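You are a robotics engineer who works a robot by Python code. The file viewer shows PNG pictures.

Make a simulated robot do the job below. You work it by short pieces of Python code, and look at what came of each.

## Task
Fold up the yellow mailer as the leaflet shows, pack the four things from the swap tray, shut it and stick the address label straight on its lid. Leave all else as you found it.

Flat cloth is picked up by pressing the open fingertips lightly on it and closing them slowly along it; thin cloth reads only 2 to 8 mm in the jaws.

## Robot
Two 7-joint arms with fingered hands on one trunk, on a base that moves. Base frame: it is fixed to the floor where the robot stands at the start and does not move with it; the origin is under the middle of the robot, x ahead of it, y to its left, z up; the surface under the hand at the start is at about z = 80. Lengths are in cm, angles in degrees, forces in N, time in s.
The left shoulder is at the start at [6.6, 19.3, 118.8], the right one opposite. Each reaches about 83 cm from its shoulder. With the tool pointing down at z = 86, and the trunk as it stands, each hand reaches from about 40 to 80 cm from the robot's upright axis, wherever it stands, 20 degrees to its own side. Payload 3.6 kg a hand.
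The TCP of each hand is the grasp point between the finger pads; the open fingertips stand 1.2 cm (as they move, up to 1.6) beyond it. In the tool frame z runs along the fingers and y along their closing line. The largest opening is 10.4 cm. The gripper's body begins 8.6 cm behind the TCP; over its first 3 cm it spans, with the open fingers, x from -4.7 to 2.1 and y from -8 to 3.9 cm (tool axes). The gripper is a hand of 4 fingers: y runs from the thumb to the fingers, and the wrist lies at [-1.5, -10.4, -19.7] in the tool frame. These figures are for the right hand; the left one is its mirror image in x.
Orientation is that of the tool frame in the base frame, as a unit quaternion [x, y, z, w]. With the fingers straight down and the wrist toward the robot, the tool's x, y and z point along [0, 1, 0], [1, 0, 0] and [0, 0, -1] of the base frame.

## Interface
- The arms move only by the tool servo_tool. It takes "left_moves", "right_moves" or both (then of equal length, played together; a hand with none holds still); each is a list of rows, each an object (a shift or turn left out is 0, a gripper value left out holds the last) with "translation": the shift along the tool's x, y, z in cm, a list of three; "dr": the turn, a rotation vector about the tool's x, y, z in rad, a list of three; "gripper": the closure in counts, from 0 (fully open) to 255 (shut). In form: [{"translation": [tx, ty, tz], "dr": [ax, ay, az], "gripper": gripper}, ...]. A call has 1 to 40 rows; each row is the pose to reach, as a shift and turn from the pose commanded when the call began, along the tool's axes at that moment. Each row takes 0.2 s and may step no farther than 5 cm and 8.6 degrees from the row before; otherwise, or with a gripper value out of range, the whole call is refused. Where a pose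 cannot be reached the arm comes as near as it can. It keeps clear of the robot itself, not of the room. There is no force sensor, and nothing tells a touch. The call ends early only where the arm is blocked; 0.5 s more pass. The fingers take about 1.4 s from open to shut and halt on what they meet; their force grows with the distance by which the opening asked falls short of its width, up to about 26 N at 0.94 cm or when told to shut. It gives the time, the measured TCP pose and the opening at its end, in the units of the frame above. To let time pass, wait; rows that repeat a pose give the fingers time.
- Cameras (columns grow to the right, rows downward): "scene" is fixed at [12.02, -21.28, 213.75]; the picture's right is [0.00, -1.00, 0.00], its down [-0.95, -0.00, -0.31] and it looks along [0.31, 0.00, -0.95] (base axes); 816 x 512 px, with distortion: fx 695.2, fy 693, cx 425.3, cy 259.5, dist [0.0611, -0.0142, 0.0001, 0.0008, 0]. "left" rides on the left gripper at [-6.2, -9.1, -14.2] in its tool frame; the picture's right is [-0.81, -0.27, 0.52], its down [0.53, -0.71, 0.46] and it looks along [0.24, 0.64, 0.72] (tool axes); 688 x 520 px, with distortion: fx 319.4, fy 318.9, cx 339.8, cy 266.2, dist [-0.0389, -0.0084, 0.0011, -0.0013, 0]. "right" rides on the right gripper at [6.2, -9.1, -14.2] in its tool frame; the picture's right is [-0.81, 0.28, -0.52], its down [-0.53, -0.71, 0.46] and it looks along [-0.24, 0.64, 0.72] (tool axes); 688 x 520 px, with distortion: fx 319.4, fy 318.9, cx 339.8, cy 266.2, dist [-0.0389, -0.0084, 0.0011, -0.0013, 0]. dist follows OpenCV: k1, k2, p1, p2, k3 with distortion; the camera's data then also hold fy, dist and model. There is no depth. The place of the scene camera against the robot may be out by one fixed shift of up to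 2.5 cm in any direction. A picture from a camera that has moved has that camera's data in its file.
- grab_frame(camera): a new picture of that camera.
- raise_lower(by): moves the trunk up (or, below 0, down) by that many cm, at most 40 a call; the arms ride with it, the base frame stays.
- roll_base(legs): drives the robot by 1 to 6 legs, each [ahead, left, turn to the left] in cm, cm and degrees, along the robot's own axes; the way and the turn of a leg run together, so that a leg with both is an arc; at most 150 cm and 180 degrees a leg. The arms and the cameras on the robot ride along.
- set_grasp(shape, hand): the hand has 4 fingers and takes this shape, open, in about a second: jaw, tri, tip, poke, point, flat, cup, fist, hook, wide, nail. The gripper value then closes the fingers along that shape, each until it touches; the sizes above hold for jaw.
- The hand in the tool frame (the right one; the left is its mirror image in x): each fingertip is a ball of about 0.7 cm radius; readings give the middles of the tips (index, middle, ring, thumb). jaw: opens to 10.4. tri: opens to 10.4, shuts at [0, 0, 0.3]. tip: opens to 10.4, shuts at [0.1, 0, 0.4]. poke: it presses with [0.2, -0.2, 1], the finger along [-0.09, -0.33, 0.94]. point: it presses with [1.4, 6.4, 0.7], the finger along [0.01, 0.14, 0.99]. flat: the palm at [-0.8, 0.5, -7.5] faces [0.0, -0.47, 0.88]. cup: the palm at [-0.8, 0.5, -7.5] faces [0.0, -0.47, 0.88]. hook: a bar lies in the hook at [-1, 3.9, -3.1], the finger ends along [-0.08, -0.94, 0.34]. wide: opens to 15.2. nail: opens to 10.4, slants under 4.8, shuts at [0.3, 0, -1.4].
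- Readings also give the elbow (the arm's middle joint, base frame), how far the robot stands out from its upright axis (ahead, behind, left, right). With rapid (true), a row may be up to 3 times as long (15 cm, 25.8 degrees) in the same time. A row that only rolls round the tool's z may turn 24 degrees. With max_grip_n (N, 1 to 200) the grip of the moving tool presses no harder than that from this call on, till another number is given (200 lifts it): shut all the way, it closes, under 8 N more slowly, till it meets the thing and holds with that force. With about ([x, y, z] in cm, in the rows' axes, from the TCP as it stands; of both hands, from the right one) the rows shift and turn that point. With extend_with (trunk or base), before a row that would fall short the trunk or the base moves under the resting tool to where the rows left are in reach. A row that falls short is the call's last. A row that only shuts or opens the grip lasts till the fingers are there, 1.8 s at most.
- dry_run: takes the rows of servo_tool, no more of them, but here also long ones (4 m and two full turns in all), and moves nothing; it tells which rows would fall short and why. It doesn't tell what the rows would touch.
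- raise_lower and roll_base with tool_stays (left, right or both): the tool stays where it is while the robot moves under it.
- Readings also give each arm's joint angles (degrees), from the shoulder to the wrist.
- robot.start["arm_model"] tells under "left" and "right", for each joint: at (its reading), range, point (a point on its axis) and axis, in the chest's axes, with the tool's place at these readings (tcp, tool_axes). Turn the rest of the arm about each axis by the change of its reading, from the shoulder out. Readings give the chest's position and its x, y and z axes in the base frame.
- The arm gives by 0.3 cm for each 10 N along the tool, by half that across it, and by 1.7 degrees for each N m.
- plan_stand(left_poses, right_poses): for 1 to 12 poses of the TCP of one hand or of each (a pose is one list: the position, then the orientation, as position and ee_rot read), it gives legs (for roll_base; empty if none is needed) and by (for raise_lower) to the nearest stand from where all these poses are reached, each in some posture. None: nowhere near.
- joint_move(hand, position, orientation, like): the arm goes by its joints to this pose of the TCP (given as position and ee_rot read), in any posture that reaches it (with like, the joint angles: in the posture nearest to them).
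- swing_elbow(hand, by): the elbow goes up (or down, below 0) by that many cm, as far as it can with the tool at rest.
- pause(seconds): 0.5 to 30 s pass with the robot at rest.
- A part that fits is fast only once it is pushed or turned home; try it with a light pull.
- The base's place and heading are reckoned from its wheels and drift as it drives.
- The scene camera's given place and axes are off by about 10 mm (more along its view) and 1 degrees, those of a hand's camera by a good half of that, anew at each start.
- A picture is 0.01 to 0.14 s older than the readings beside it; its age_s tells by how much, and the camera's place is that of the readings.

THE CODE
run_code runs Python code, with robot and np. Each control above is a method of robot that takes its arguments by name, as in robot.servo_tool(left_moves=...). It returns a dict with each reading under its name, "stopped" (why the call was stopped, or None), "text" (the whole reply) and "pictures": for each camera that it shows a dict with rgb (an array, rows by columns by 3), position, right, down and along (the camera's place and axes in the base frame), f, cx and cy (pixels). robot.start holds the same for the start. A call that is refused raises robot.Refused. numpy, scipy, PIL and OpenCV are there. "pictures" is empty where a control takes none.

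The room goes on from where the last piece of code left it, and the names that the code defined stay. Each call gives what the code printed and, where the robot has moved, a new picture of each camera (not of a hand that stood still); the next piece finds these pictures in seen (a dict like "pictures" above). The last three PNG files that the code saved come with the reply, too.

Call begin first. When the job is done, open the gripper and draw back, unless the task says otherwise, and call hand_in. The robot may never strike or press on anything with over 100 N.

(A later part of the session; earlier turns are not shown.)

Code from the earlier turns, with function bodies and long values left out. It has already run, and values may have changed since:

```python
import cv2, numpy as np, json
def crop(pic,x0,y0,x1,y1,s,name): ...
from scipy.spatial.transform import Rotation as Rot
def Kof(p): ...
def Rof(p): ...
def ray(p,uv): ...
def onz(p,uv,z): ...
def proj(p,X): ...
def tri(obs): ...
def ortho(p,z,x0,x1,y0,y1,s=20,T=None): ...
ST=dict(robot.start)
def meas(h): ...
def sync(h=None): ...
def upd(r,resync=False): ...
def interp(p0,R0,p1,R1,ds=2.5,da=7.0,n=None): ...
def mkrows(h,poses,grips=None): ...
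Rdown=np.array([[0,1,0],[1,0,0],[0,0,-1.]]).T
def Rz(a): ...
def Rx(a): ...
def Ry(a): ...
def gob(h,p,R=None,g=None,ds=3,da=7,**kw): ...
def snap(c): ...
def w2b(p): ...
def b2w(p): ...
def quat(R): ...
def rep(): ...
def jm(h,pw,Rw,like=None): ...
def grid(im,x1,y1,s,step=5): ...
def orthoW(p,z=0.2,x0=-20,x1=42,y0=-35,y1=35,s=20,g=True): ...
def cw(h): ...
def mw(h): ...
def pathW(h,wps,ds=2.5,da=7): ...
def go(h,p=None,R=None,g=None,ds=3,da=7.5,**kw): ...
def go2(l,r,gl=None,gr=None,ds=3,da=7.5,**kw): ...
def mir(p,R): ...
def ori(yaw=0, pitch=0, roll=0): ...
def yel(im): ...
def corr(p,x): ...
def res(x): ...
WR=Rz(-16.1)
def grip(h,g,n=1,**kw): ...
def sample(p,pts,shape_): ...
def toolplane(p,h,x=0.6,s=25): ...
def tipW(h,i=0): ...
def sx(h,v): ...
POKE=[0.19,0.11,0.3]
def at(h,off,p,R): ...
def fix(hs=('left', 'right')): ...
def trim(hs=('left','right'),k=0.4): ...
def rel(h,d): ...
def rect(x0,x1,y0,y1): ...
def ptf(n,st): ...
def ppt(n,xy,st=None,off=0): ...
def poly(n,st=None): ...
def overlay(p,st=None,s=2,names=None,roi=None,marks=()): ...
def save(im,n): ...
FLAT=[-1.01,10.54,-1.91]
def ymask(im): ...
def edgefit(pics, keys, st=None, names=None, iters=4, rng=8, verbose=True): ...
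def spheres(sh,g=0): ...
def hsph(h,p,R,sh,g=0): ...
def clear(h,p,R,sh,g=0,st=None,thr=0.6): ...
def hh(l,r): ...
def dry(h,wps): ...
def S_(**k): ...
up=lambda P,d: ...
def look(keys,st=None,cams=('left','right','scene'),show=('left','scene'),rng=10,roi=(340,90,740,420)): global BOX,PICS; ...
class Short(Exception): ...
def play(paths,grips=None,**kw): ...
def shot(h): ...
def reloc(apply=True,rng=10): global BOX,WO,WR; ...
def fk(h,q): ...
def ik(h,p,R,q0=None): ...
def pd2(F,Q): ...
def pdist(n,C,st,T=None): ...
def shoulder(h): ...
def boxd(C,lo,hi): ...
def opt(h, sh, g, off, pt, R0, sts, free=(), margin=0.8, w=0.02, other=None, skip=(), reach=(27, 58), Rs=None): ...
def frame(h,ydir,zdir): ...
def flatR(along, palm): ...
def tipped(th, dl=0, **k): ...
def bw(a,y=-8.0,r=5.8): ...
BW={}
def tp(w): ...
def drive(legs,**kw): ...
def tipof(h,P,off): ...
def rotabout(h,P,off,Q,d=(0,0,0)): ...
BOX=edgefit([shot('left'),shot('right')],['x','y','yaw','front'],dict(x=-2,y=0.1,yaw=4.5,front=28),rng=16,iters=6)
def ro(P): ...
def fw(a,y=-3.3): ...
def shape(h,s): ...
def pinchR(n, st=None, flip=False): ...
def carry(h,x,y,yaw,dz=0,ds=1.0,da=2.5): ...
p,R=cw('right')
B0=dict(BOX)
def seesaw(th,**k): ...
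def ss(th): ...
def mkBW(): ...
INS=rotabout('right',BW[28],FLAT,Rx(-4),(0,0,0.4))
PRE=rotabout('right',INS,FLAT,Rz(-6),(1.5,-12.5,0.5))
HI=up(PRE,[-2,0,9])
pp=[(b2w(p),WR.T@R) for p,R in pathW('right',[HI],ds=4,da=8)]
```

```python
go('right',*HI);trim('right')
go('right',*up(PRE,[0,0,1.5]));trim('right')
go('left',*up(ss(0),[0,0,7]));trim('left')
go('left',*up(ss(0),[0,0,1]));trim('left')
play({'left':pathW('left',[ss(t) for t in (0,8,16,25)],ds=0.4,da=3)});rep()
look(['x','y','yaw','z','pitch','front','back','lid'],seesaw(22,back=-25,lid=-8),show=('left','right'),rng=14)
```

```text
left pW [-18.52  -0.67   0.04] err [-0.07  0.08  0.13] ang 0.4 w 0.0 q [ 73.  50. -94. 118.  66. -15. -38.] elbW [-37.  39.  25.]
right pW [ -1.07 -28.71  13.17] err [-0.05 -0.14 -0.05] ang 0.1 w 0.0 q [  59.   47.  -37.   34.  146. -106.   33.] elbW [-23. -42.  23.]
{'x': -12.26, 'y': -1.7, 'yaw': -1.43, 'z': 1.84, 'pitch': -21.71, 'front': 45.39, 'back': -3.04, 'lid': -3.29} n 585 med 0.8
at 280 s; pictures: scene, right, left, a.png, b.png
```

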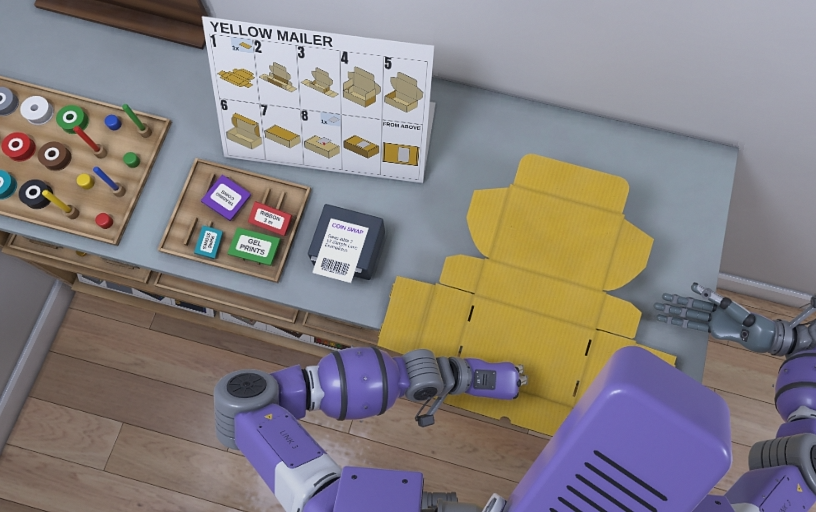

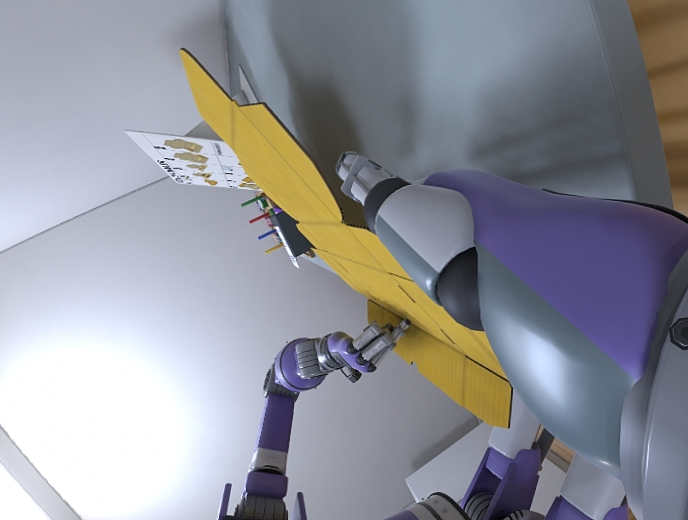

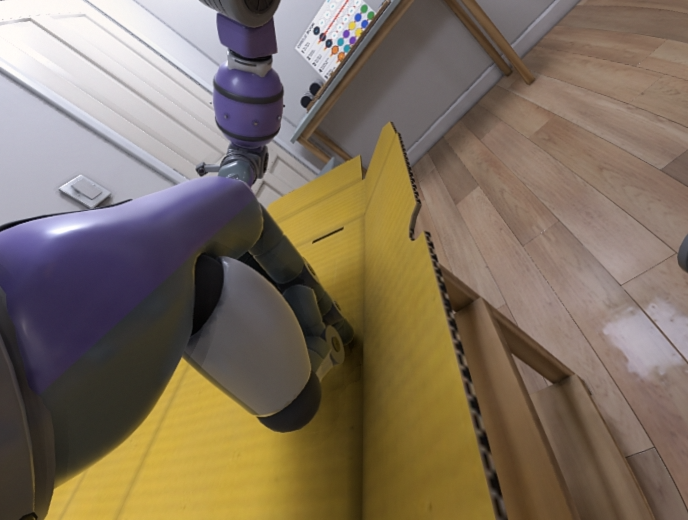

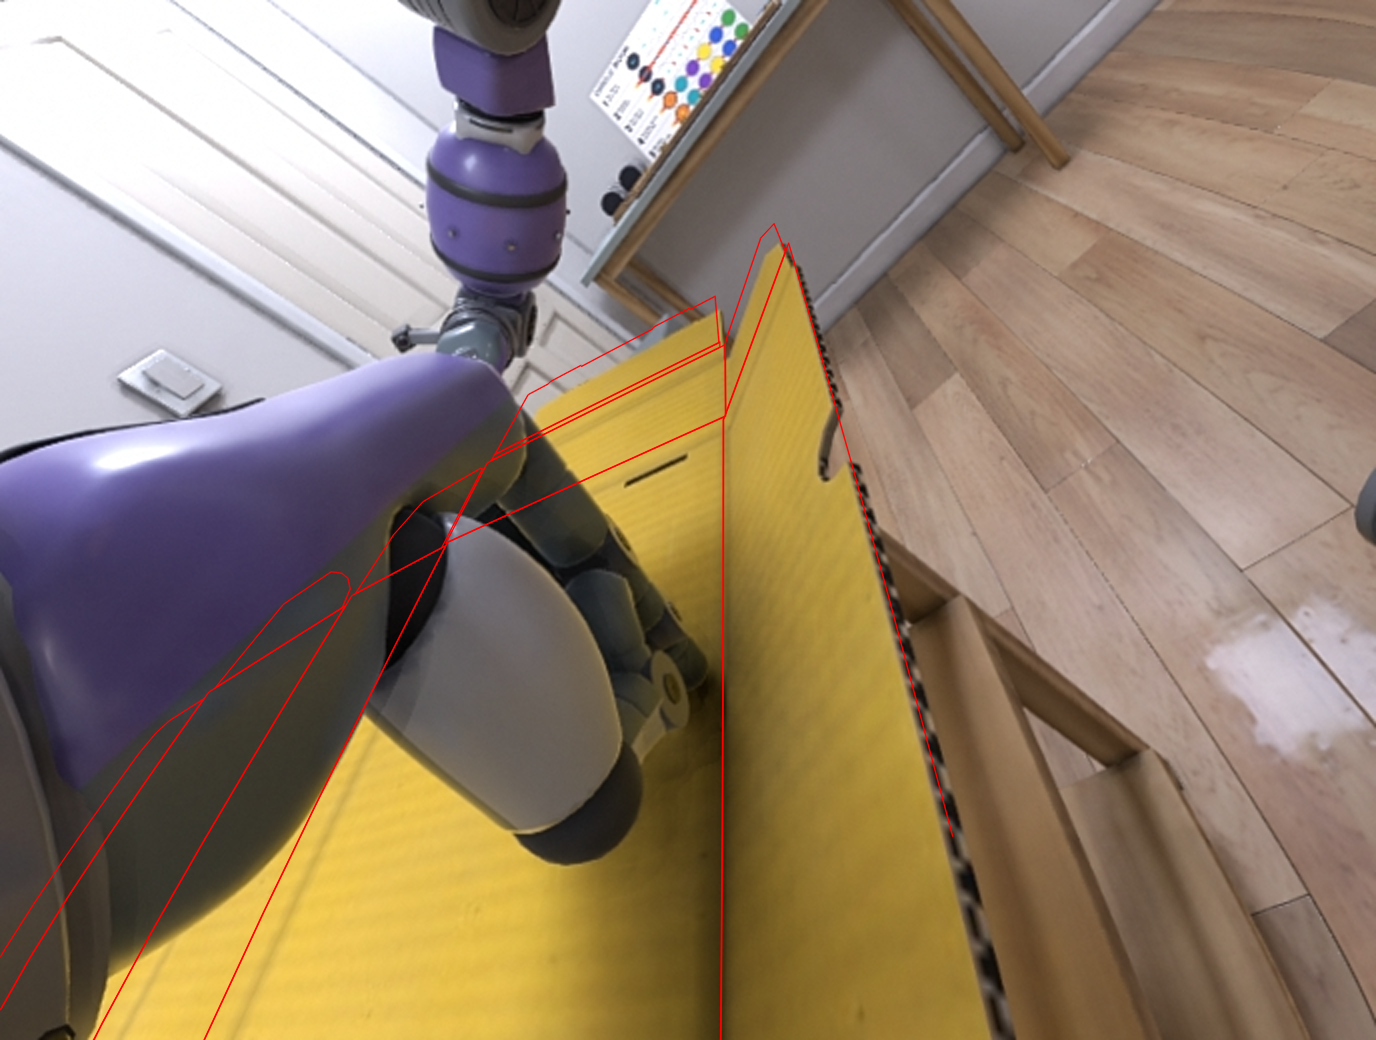

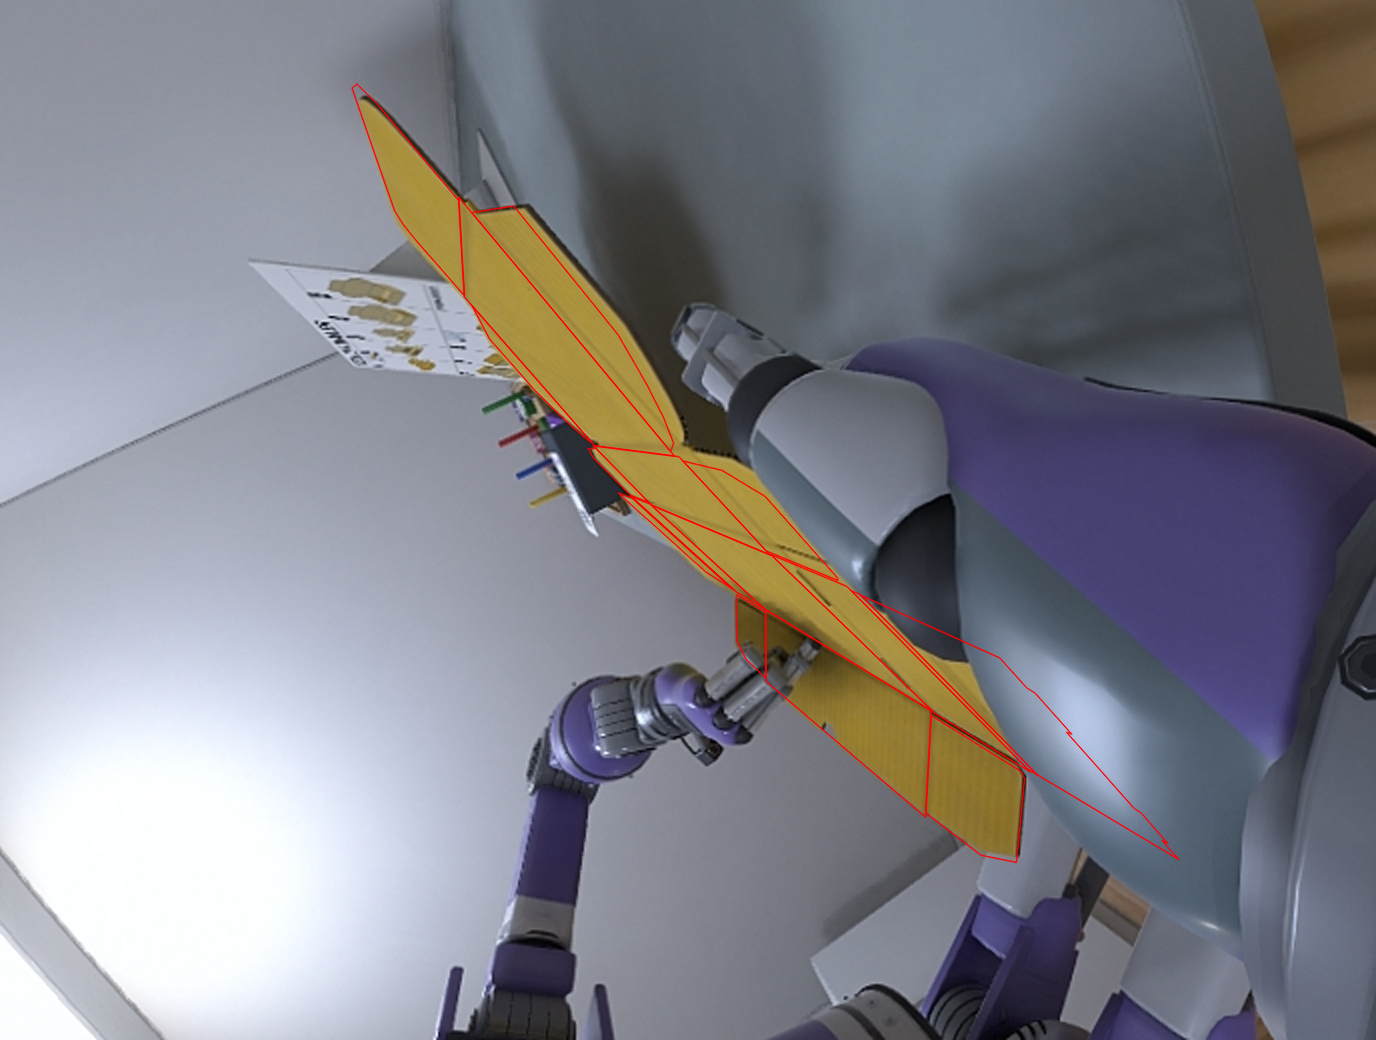

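```python
play({'left':pathW('left',[ss(31)],ds=0.4,da=3)})
look(['x','y','yaw','z','pitch','front','back','lid'],S_(pitch=-27,z=2.1),show=(),rng=12)
INS=rotabout('right',BW[28],FLAT,Rx(-2),(0,0,0.3))
for t in (0,.3,.6,1):
    P=interp(*PRE,*INS,n=10)[int(t*9)];print(tipof('right',P,FLAT),clear('right',*P,'flat',0,BOX,thr=1.5))
```

```text
{'x': -12.48, 'y': -1.84, 'yaw': -1.03, 'z': 2.64, 'pitch': -29.57, 'front': 43.15, 'back': -7.81, 'lid': 0.98} n 757 med 0.93
[  2.45 -22.24   2.87] ['table:ring 1.3']
[  2.15 -19.73   2.75] ['table:ring 1.2']
[  1.7  -15.98   2.57] ['table:ring 1.0']
[  1.09 -10.99   2.33] ['table:ring 0.7']
at 280 s; pictures: scene, left
```

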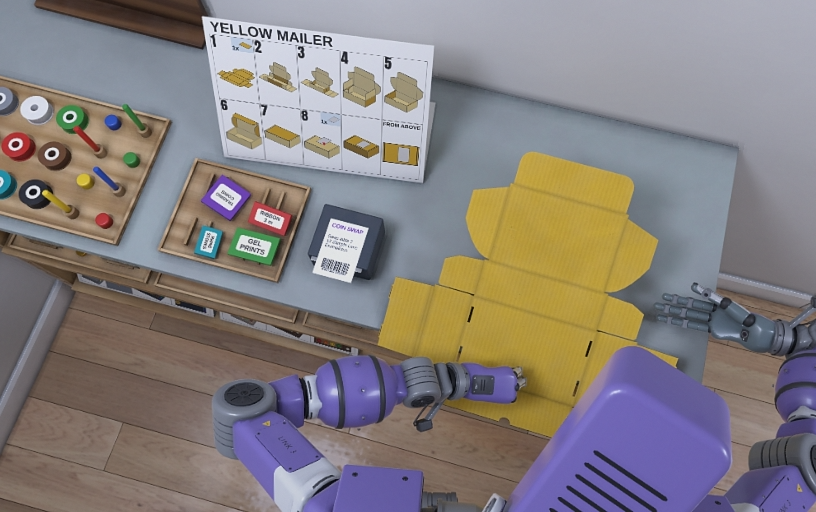

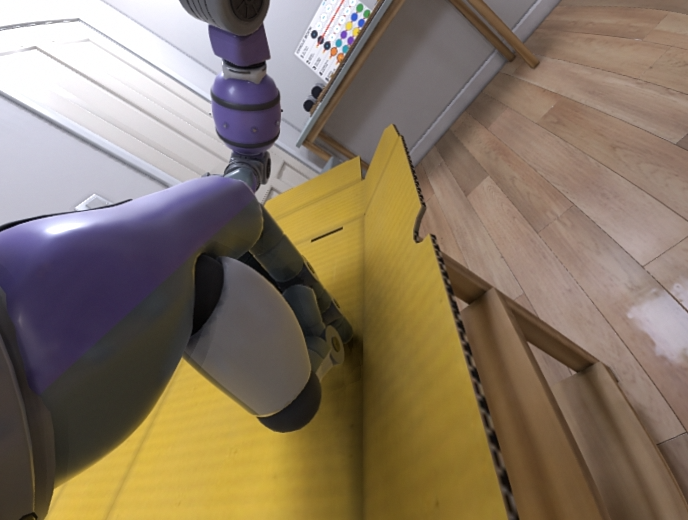

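```python
go('right',*up(PRE,[0,0,0.3]),ds=1);trim('right');go('right',*up(INS,[0,0,.1]),ds=1.5);rep()
play({'left':pathW('left',[ss(t) for t in (25,16,8)]+[up(ss(5),[0,0,1.5])],ds=0.4,da=3)})
go('left',*up(cw('left'),[2,4,7]));trim('left')
look(['x','y','yaw','z','pitch','roll','front','back','lid'],seesaw(12,back=-3,lid=-3),show=('left','right'),rng=14)
```

```text
left pW [-18.35  -0.71  -0.28] err [0.06 0.04 0.15] ang 0.2 w 0.0 q [ 68.  50. -92. 118.  59. -13. -38.] elbW [-39.  39.  24.]
right pW [ -1.86 -16.63  11.23] err [0.1  0.   0.16] ang 0.1 w 0.0 q [ 56.  38. -37.  47. 142. -95.  36.] elbW [-23. -39.  20.]
{'x': -13.19, 'y': -1.55, 'yaw': 0.69, 'z': 1.38, 'pitch': -21.31, 'roll': -0.07, 'front': 44.94, 'back': -0.5, 'lid': -2.83} n 581 med 0.78
at 288 s; pictures: scene, right, left, a.png, b.png
```

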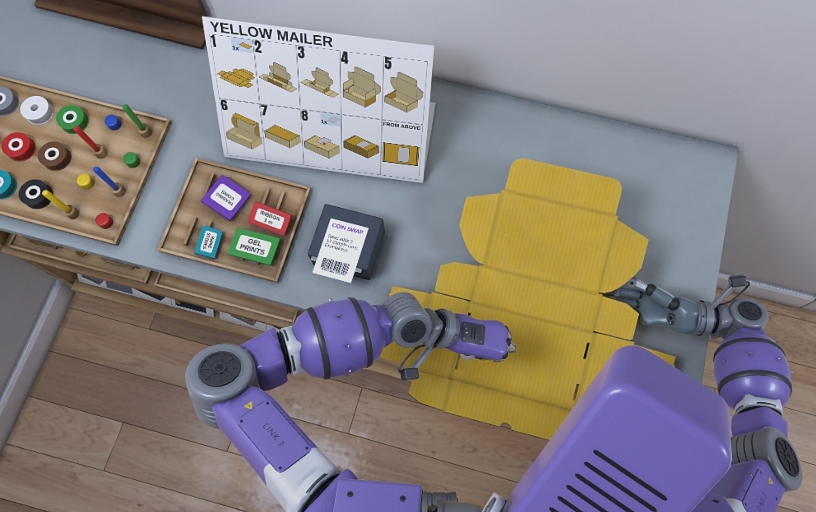

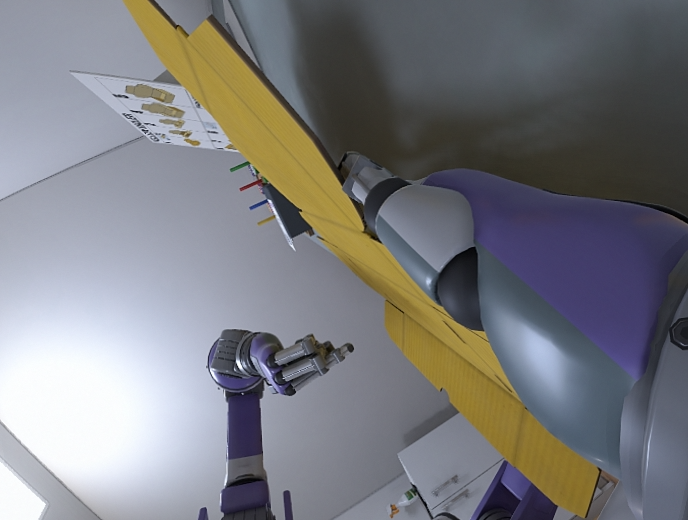

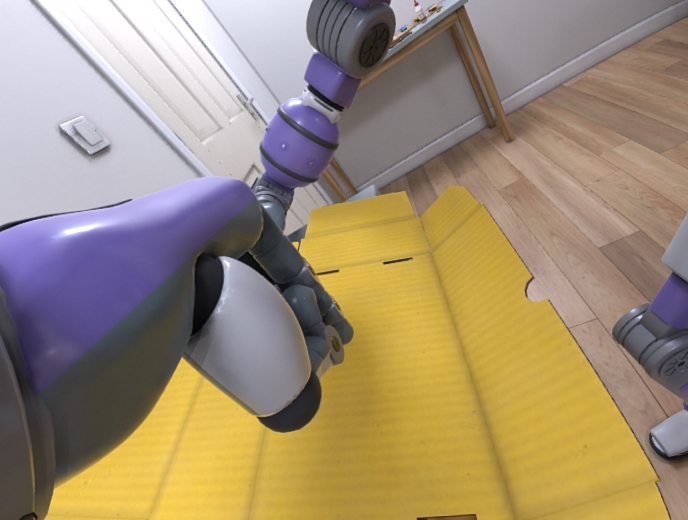

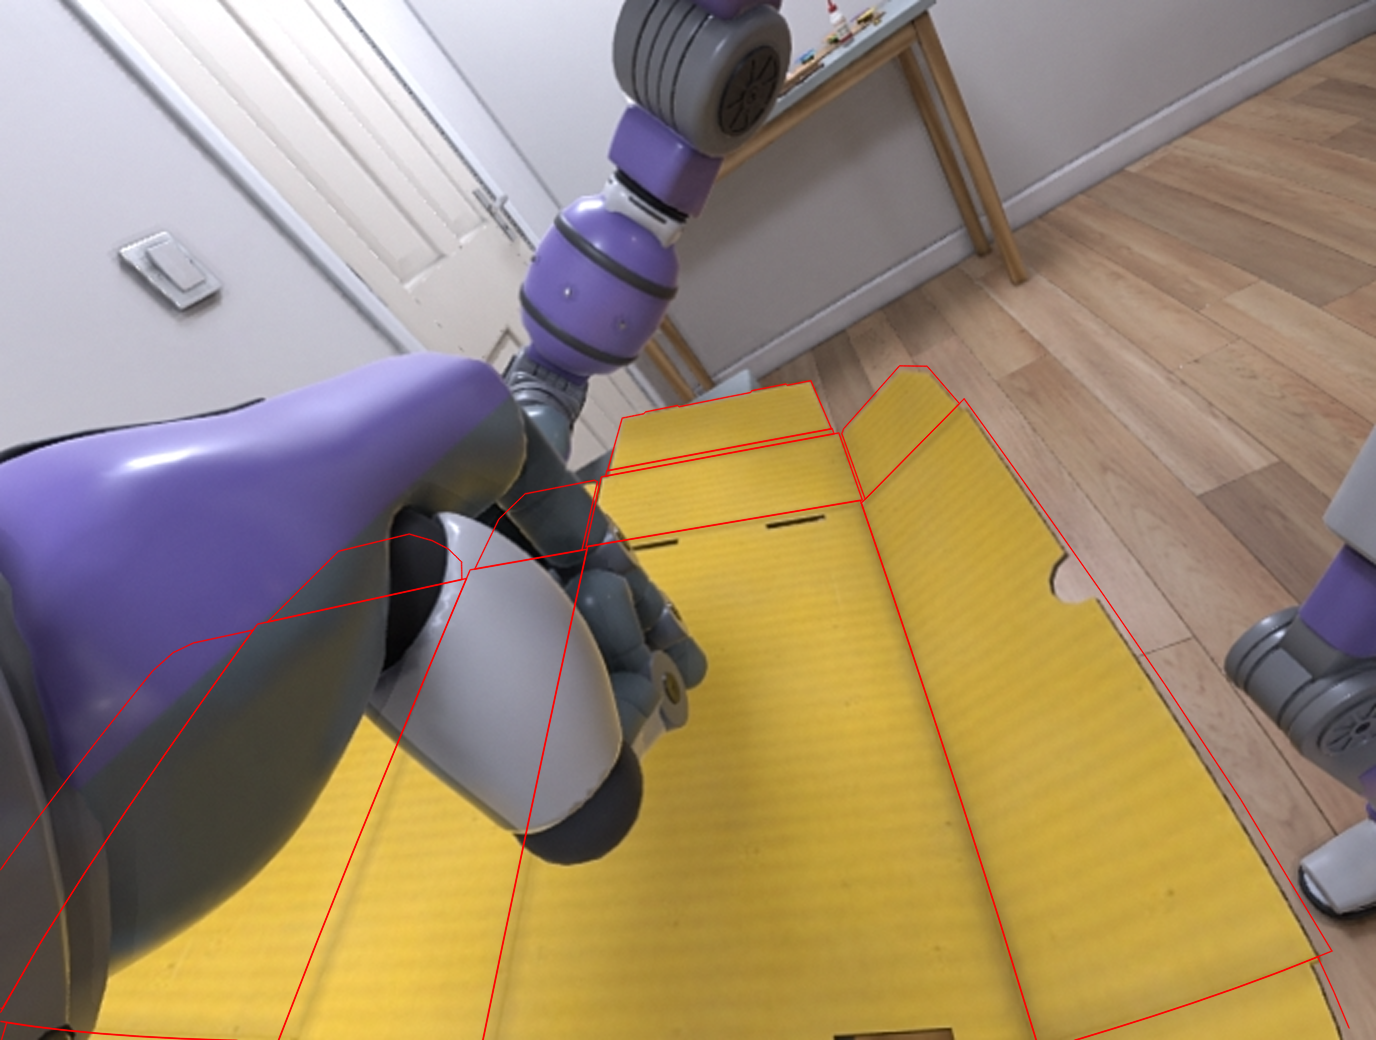

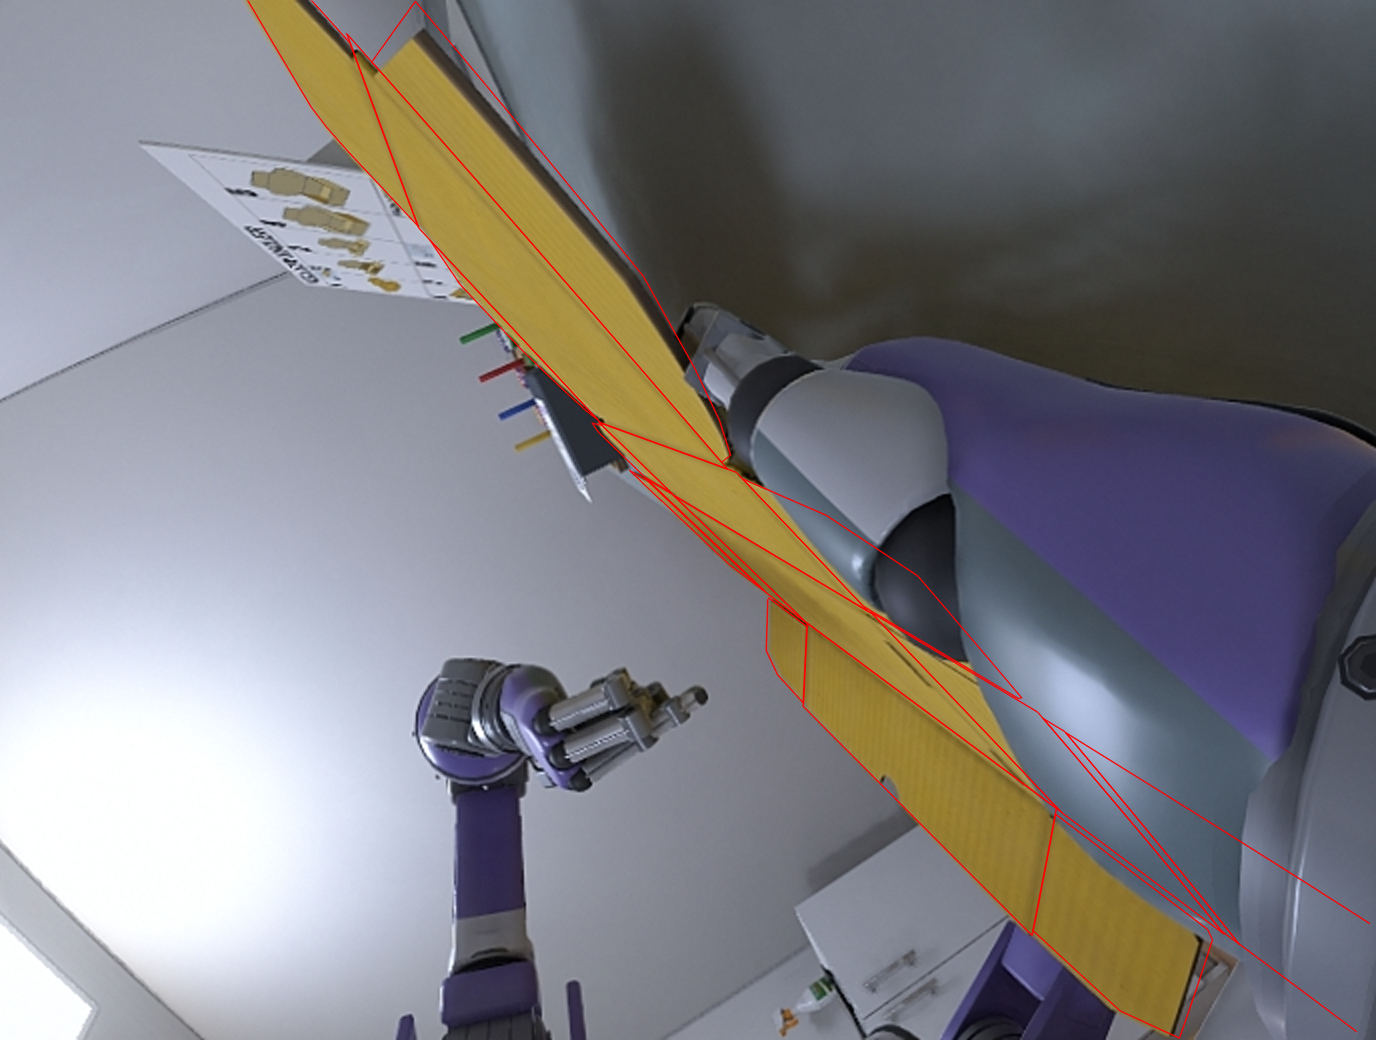

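```python
BT=dict(BOX)
BF=dict(x=-12.95,y=BOX['y'],yaw=BOX['yaw'],front=45)
def F_(**k): s=dict(BF);s.update(k);return s
sts=[F_(back=a,lid=l) for a,l in ((35,0),(90,0),(110,0),(125,3))]
Lh=opt('left','flat',0,FLAT,ppt('base',(1.2,-4),BF)+[0,0,.85],ori(-65,3),sts,free=('midT','idxT','ringT'),margin=1.5)
print(Lh[0],np.round(Rot.from_matrix(Lh[1]@Rdown.T).as_euler('ZXY',degrees=True)),ik('left',*Lh),[clear('left',*Lh,'flat',0,s,thr=1.5) for s in sts[::3]])
Lt=up(Lh,ppt('base',(1.2,-4),BT)-ppt('base',(1.2,-4),BF)+[0,0,1.2]);print(Lt[0],clear('left',*Lt,'flat',0,BT,thr=1.5))
go('left',*up(cw('left'),[0,5,3]))
shape('left','flat')
go('left',*up(Lt,[0,0,3]));trim('left');go('left',*Lt);trim('left')
go('left',*up(Lh,[0,0,-0.45]),ds=0.4);rep();print(ST['left_fingertips'],ST['right_fingertips'])
look(['x','y','yaw','z','pitch','back','lid','wR'],F_(back=35,wR=10),show=('left','right','scene'),rng=14,roi=(340,120,740,450))
```

```text
[-17.68   2.8   -2.24] [-59.   4.  -7.] (array([ 56.,  47., -73., 121.,  38., -41.,   1.]), 0.0, array([-41.,  37.,  21.])) [['base:idxT 0.0', 'table:idxT 0.3'], ['base:idxT 0.0', 'wL:wrist 1.5', 'table:idxT 0.3']]
[-18.     2.8    0.78] ['base:ringT 0.9']
left pW [-17.45   2.61  -2.25] err [ 0.23 -0.19  0.44] ang 1.6 w 9.6 q [ 73.  49. -94. 120.  29. -32.  18.] elbW [-37.  38.  25.]
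right pW [ -1.89 -16.61  11.22] err [0.07 0.02 0.15] ang 0.3 w 0.0 q [ 56.  38. -37.  47. 142. -95.  36.] elbW [-23. -39.  20.]
[[-1.16, 9.61, -2.52], [1.07, 10.84, -2.36], [3.34, 9.86, -2.63], [-4.05, 5.57, -4.71]] [[1.07, 9.31, -2.11], [-1.07, 10.28, -1.44], [-3.33, 9.83, -2.41], [3.91, 5.73, -4.67]]
{'x': -14.33, 'y': -1.53, 'yaw': 3.32, 'z': 0.44, 'pitch': -11.63, 'back': 13.16, 'lid': -3.02, 'wR': 10.76} n 492 med 0.63
at 295 s; pictures: scene, left, a.png, b.png, c.png
```

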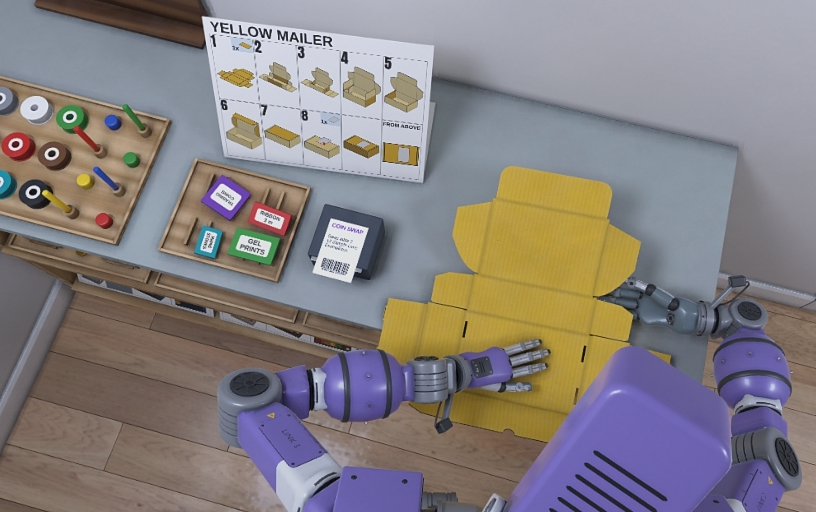

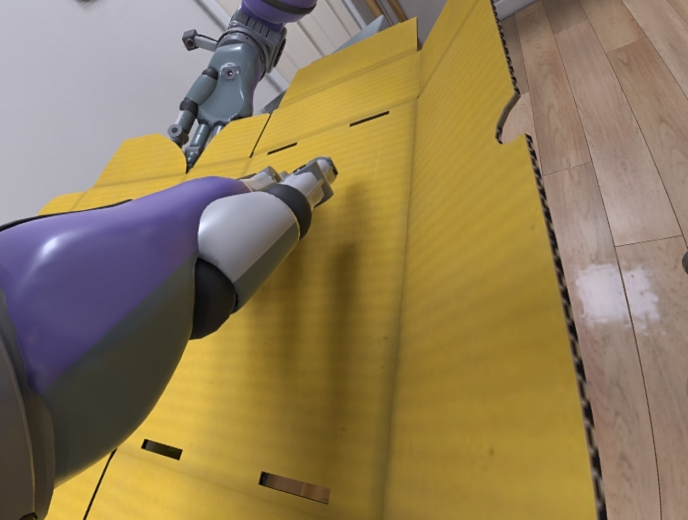

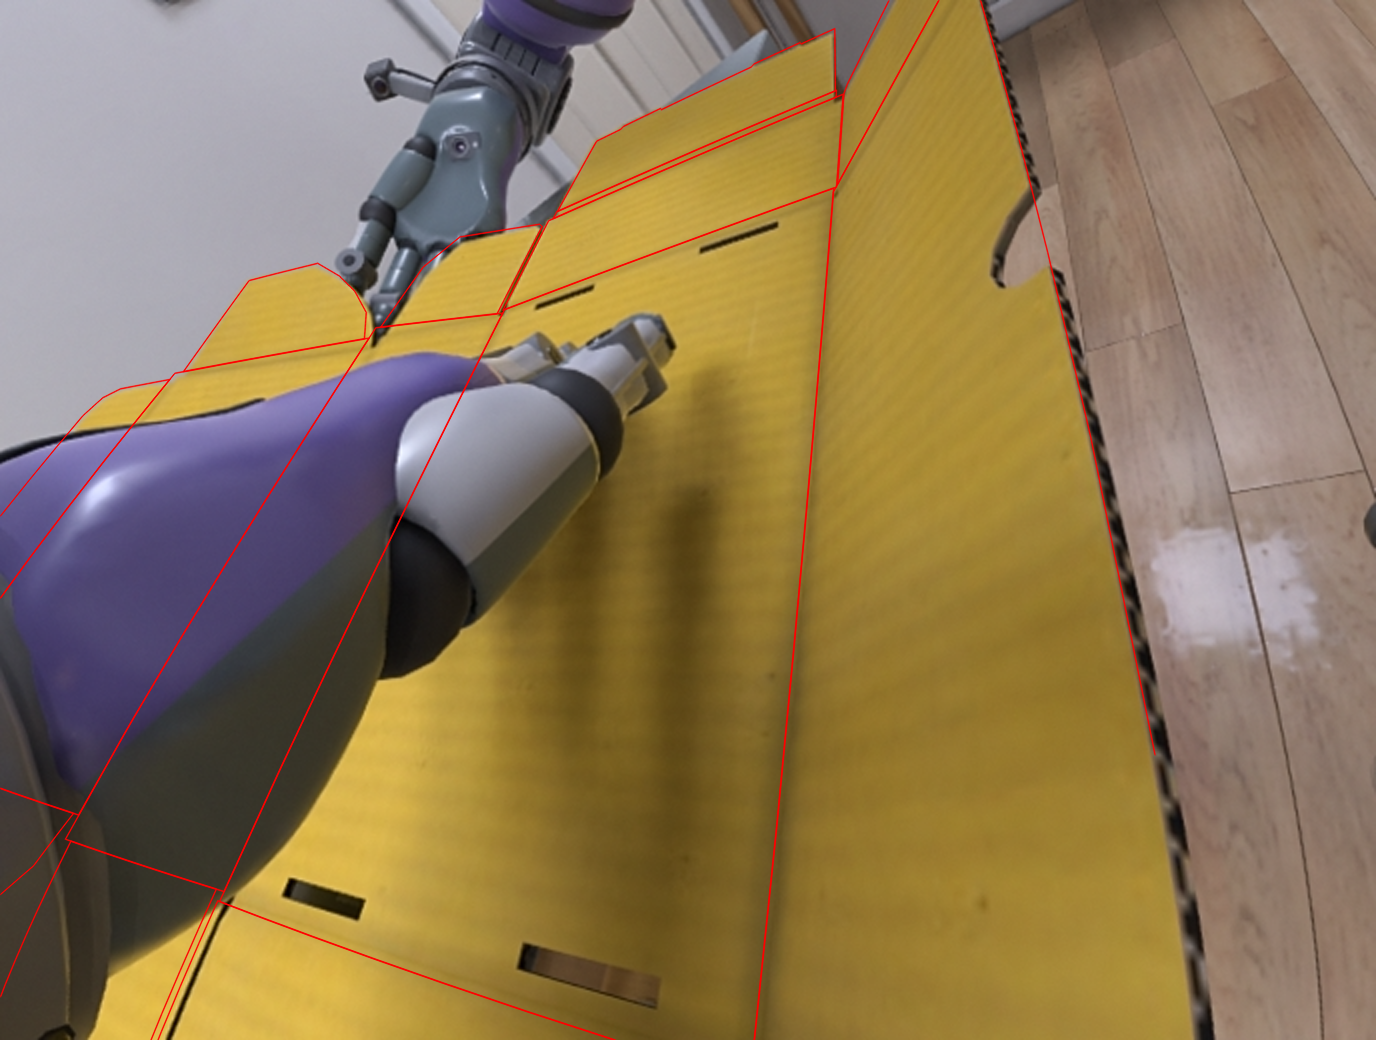

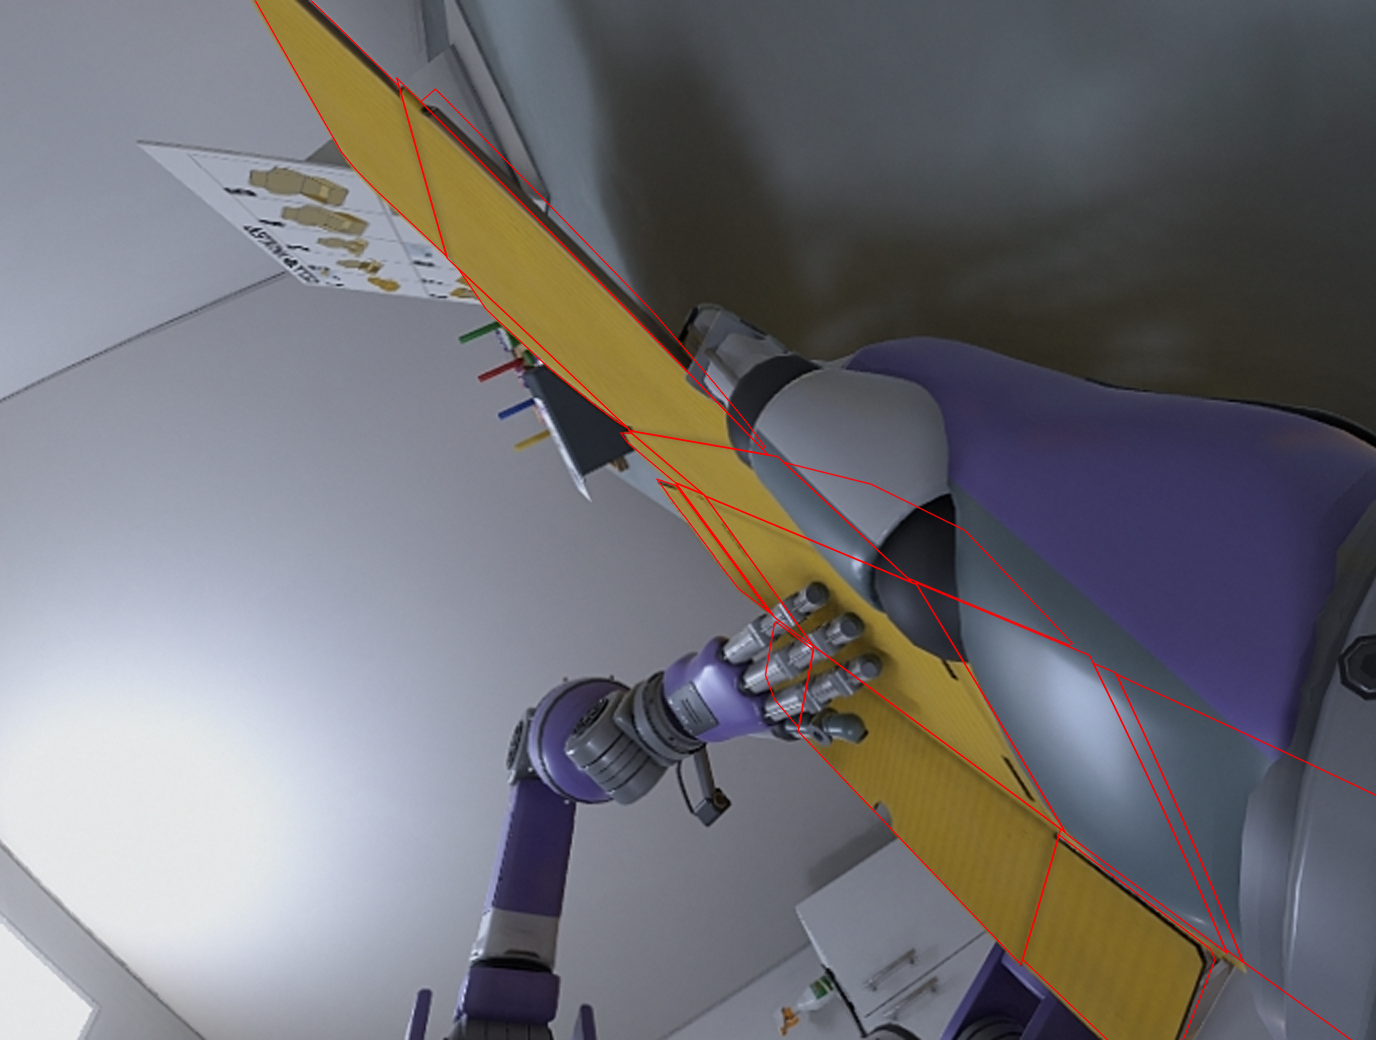

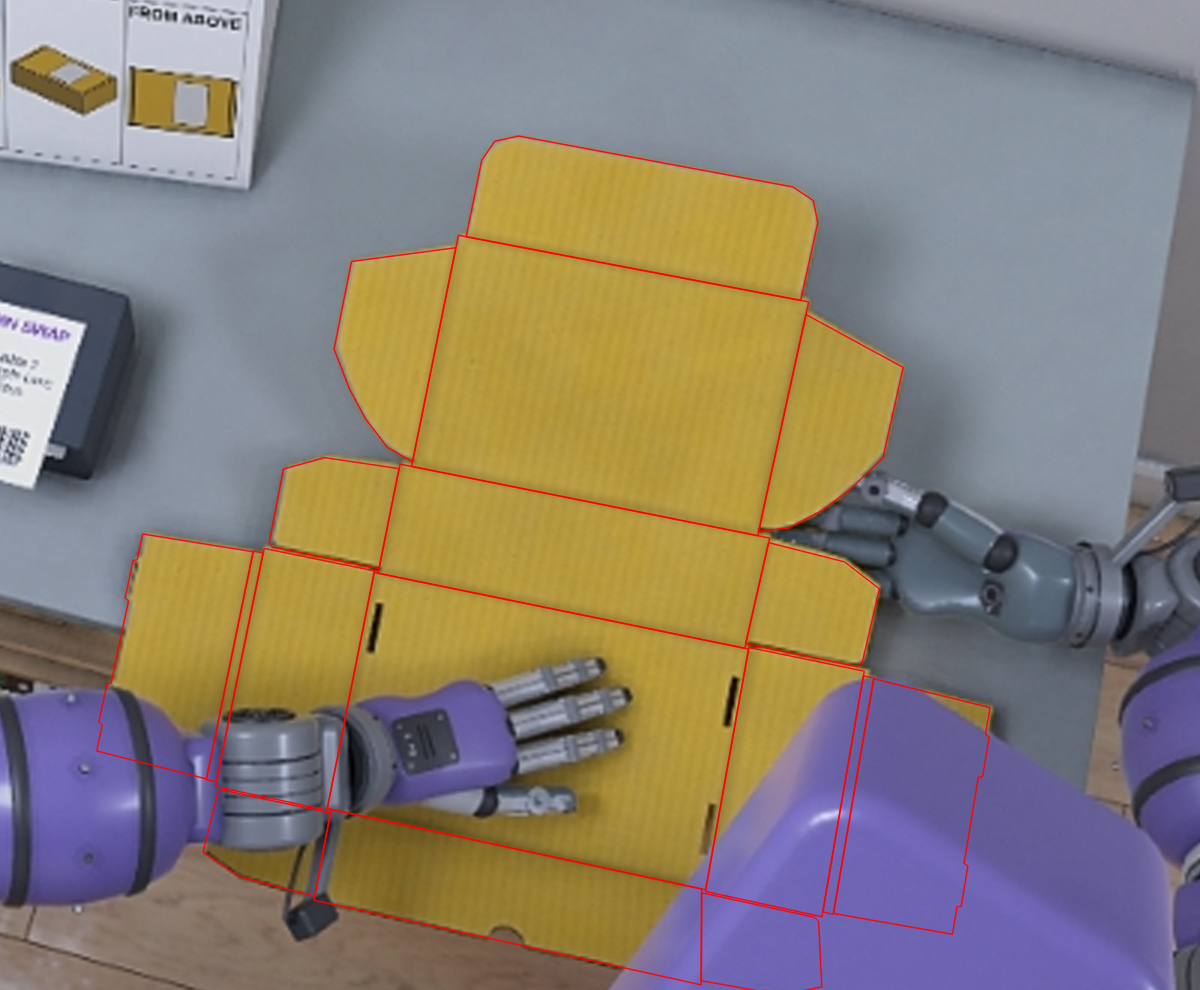

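```python
KB=['x','y','yaw','z','pitch','back','lid','wR']
go2(rel('left',[2.5,0,-0.1]),rel('right',[2.5,0,0]),ds=0.5);rep()
look(KB,S_(x=BOX['x']+1.5,pitch=-6,back=20,z=0.2),show=('left','scene'),rng=14,roi=(340,120,740,450))
```

```text
left pW [-15.07   2.69  -2.47] err [ 0.11 -0.11  0.32] ang 2.2 w 9.6 q [ 76.  46. -95. 116.  34. -29.  15.] elbW [-35.  38.  25.]
right pW [  0.6  -16.63  11.16] err [0.06 0.   0.09] ang 0.1 w 0.0 q [  64.   33.  -38.   31.  139. -101.   34.] elbW [-20. -35.  21.]
{'x': -12.61, 'y': -1.71, 'yaw': 4.94, 'z': 0.22, 'pitch': -3.46, 'back': 24.04, 'lid': -2.08, 'wR': 12.99} n 507 med 0.69
at 297 s; pictures: scene, right, left, a.png, b.png
```

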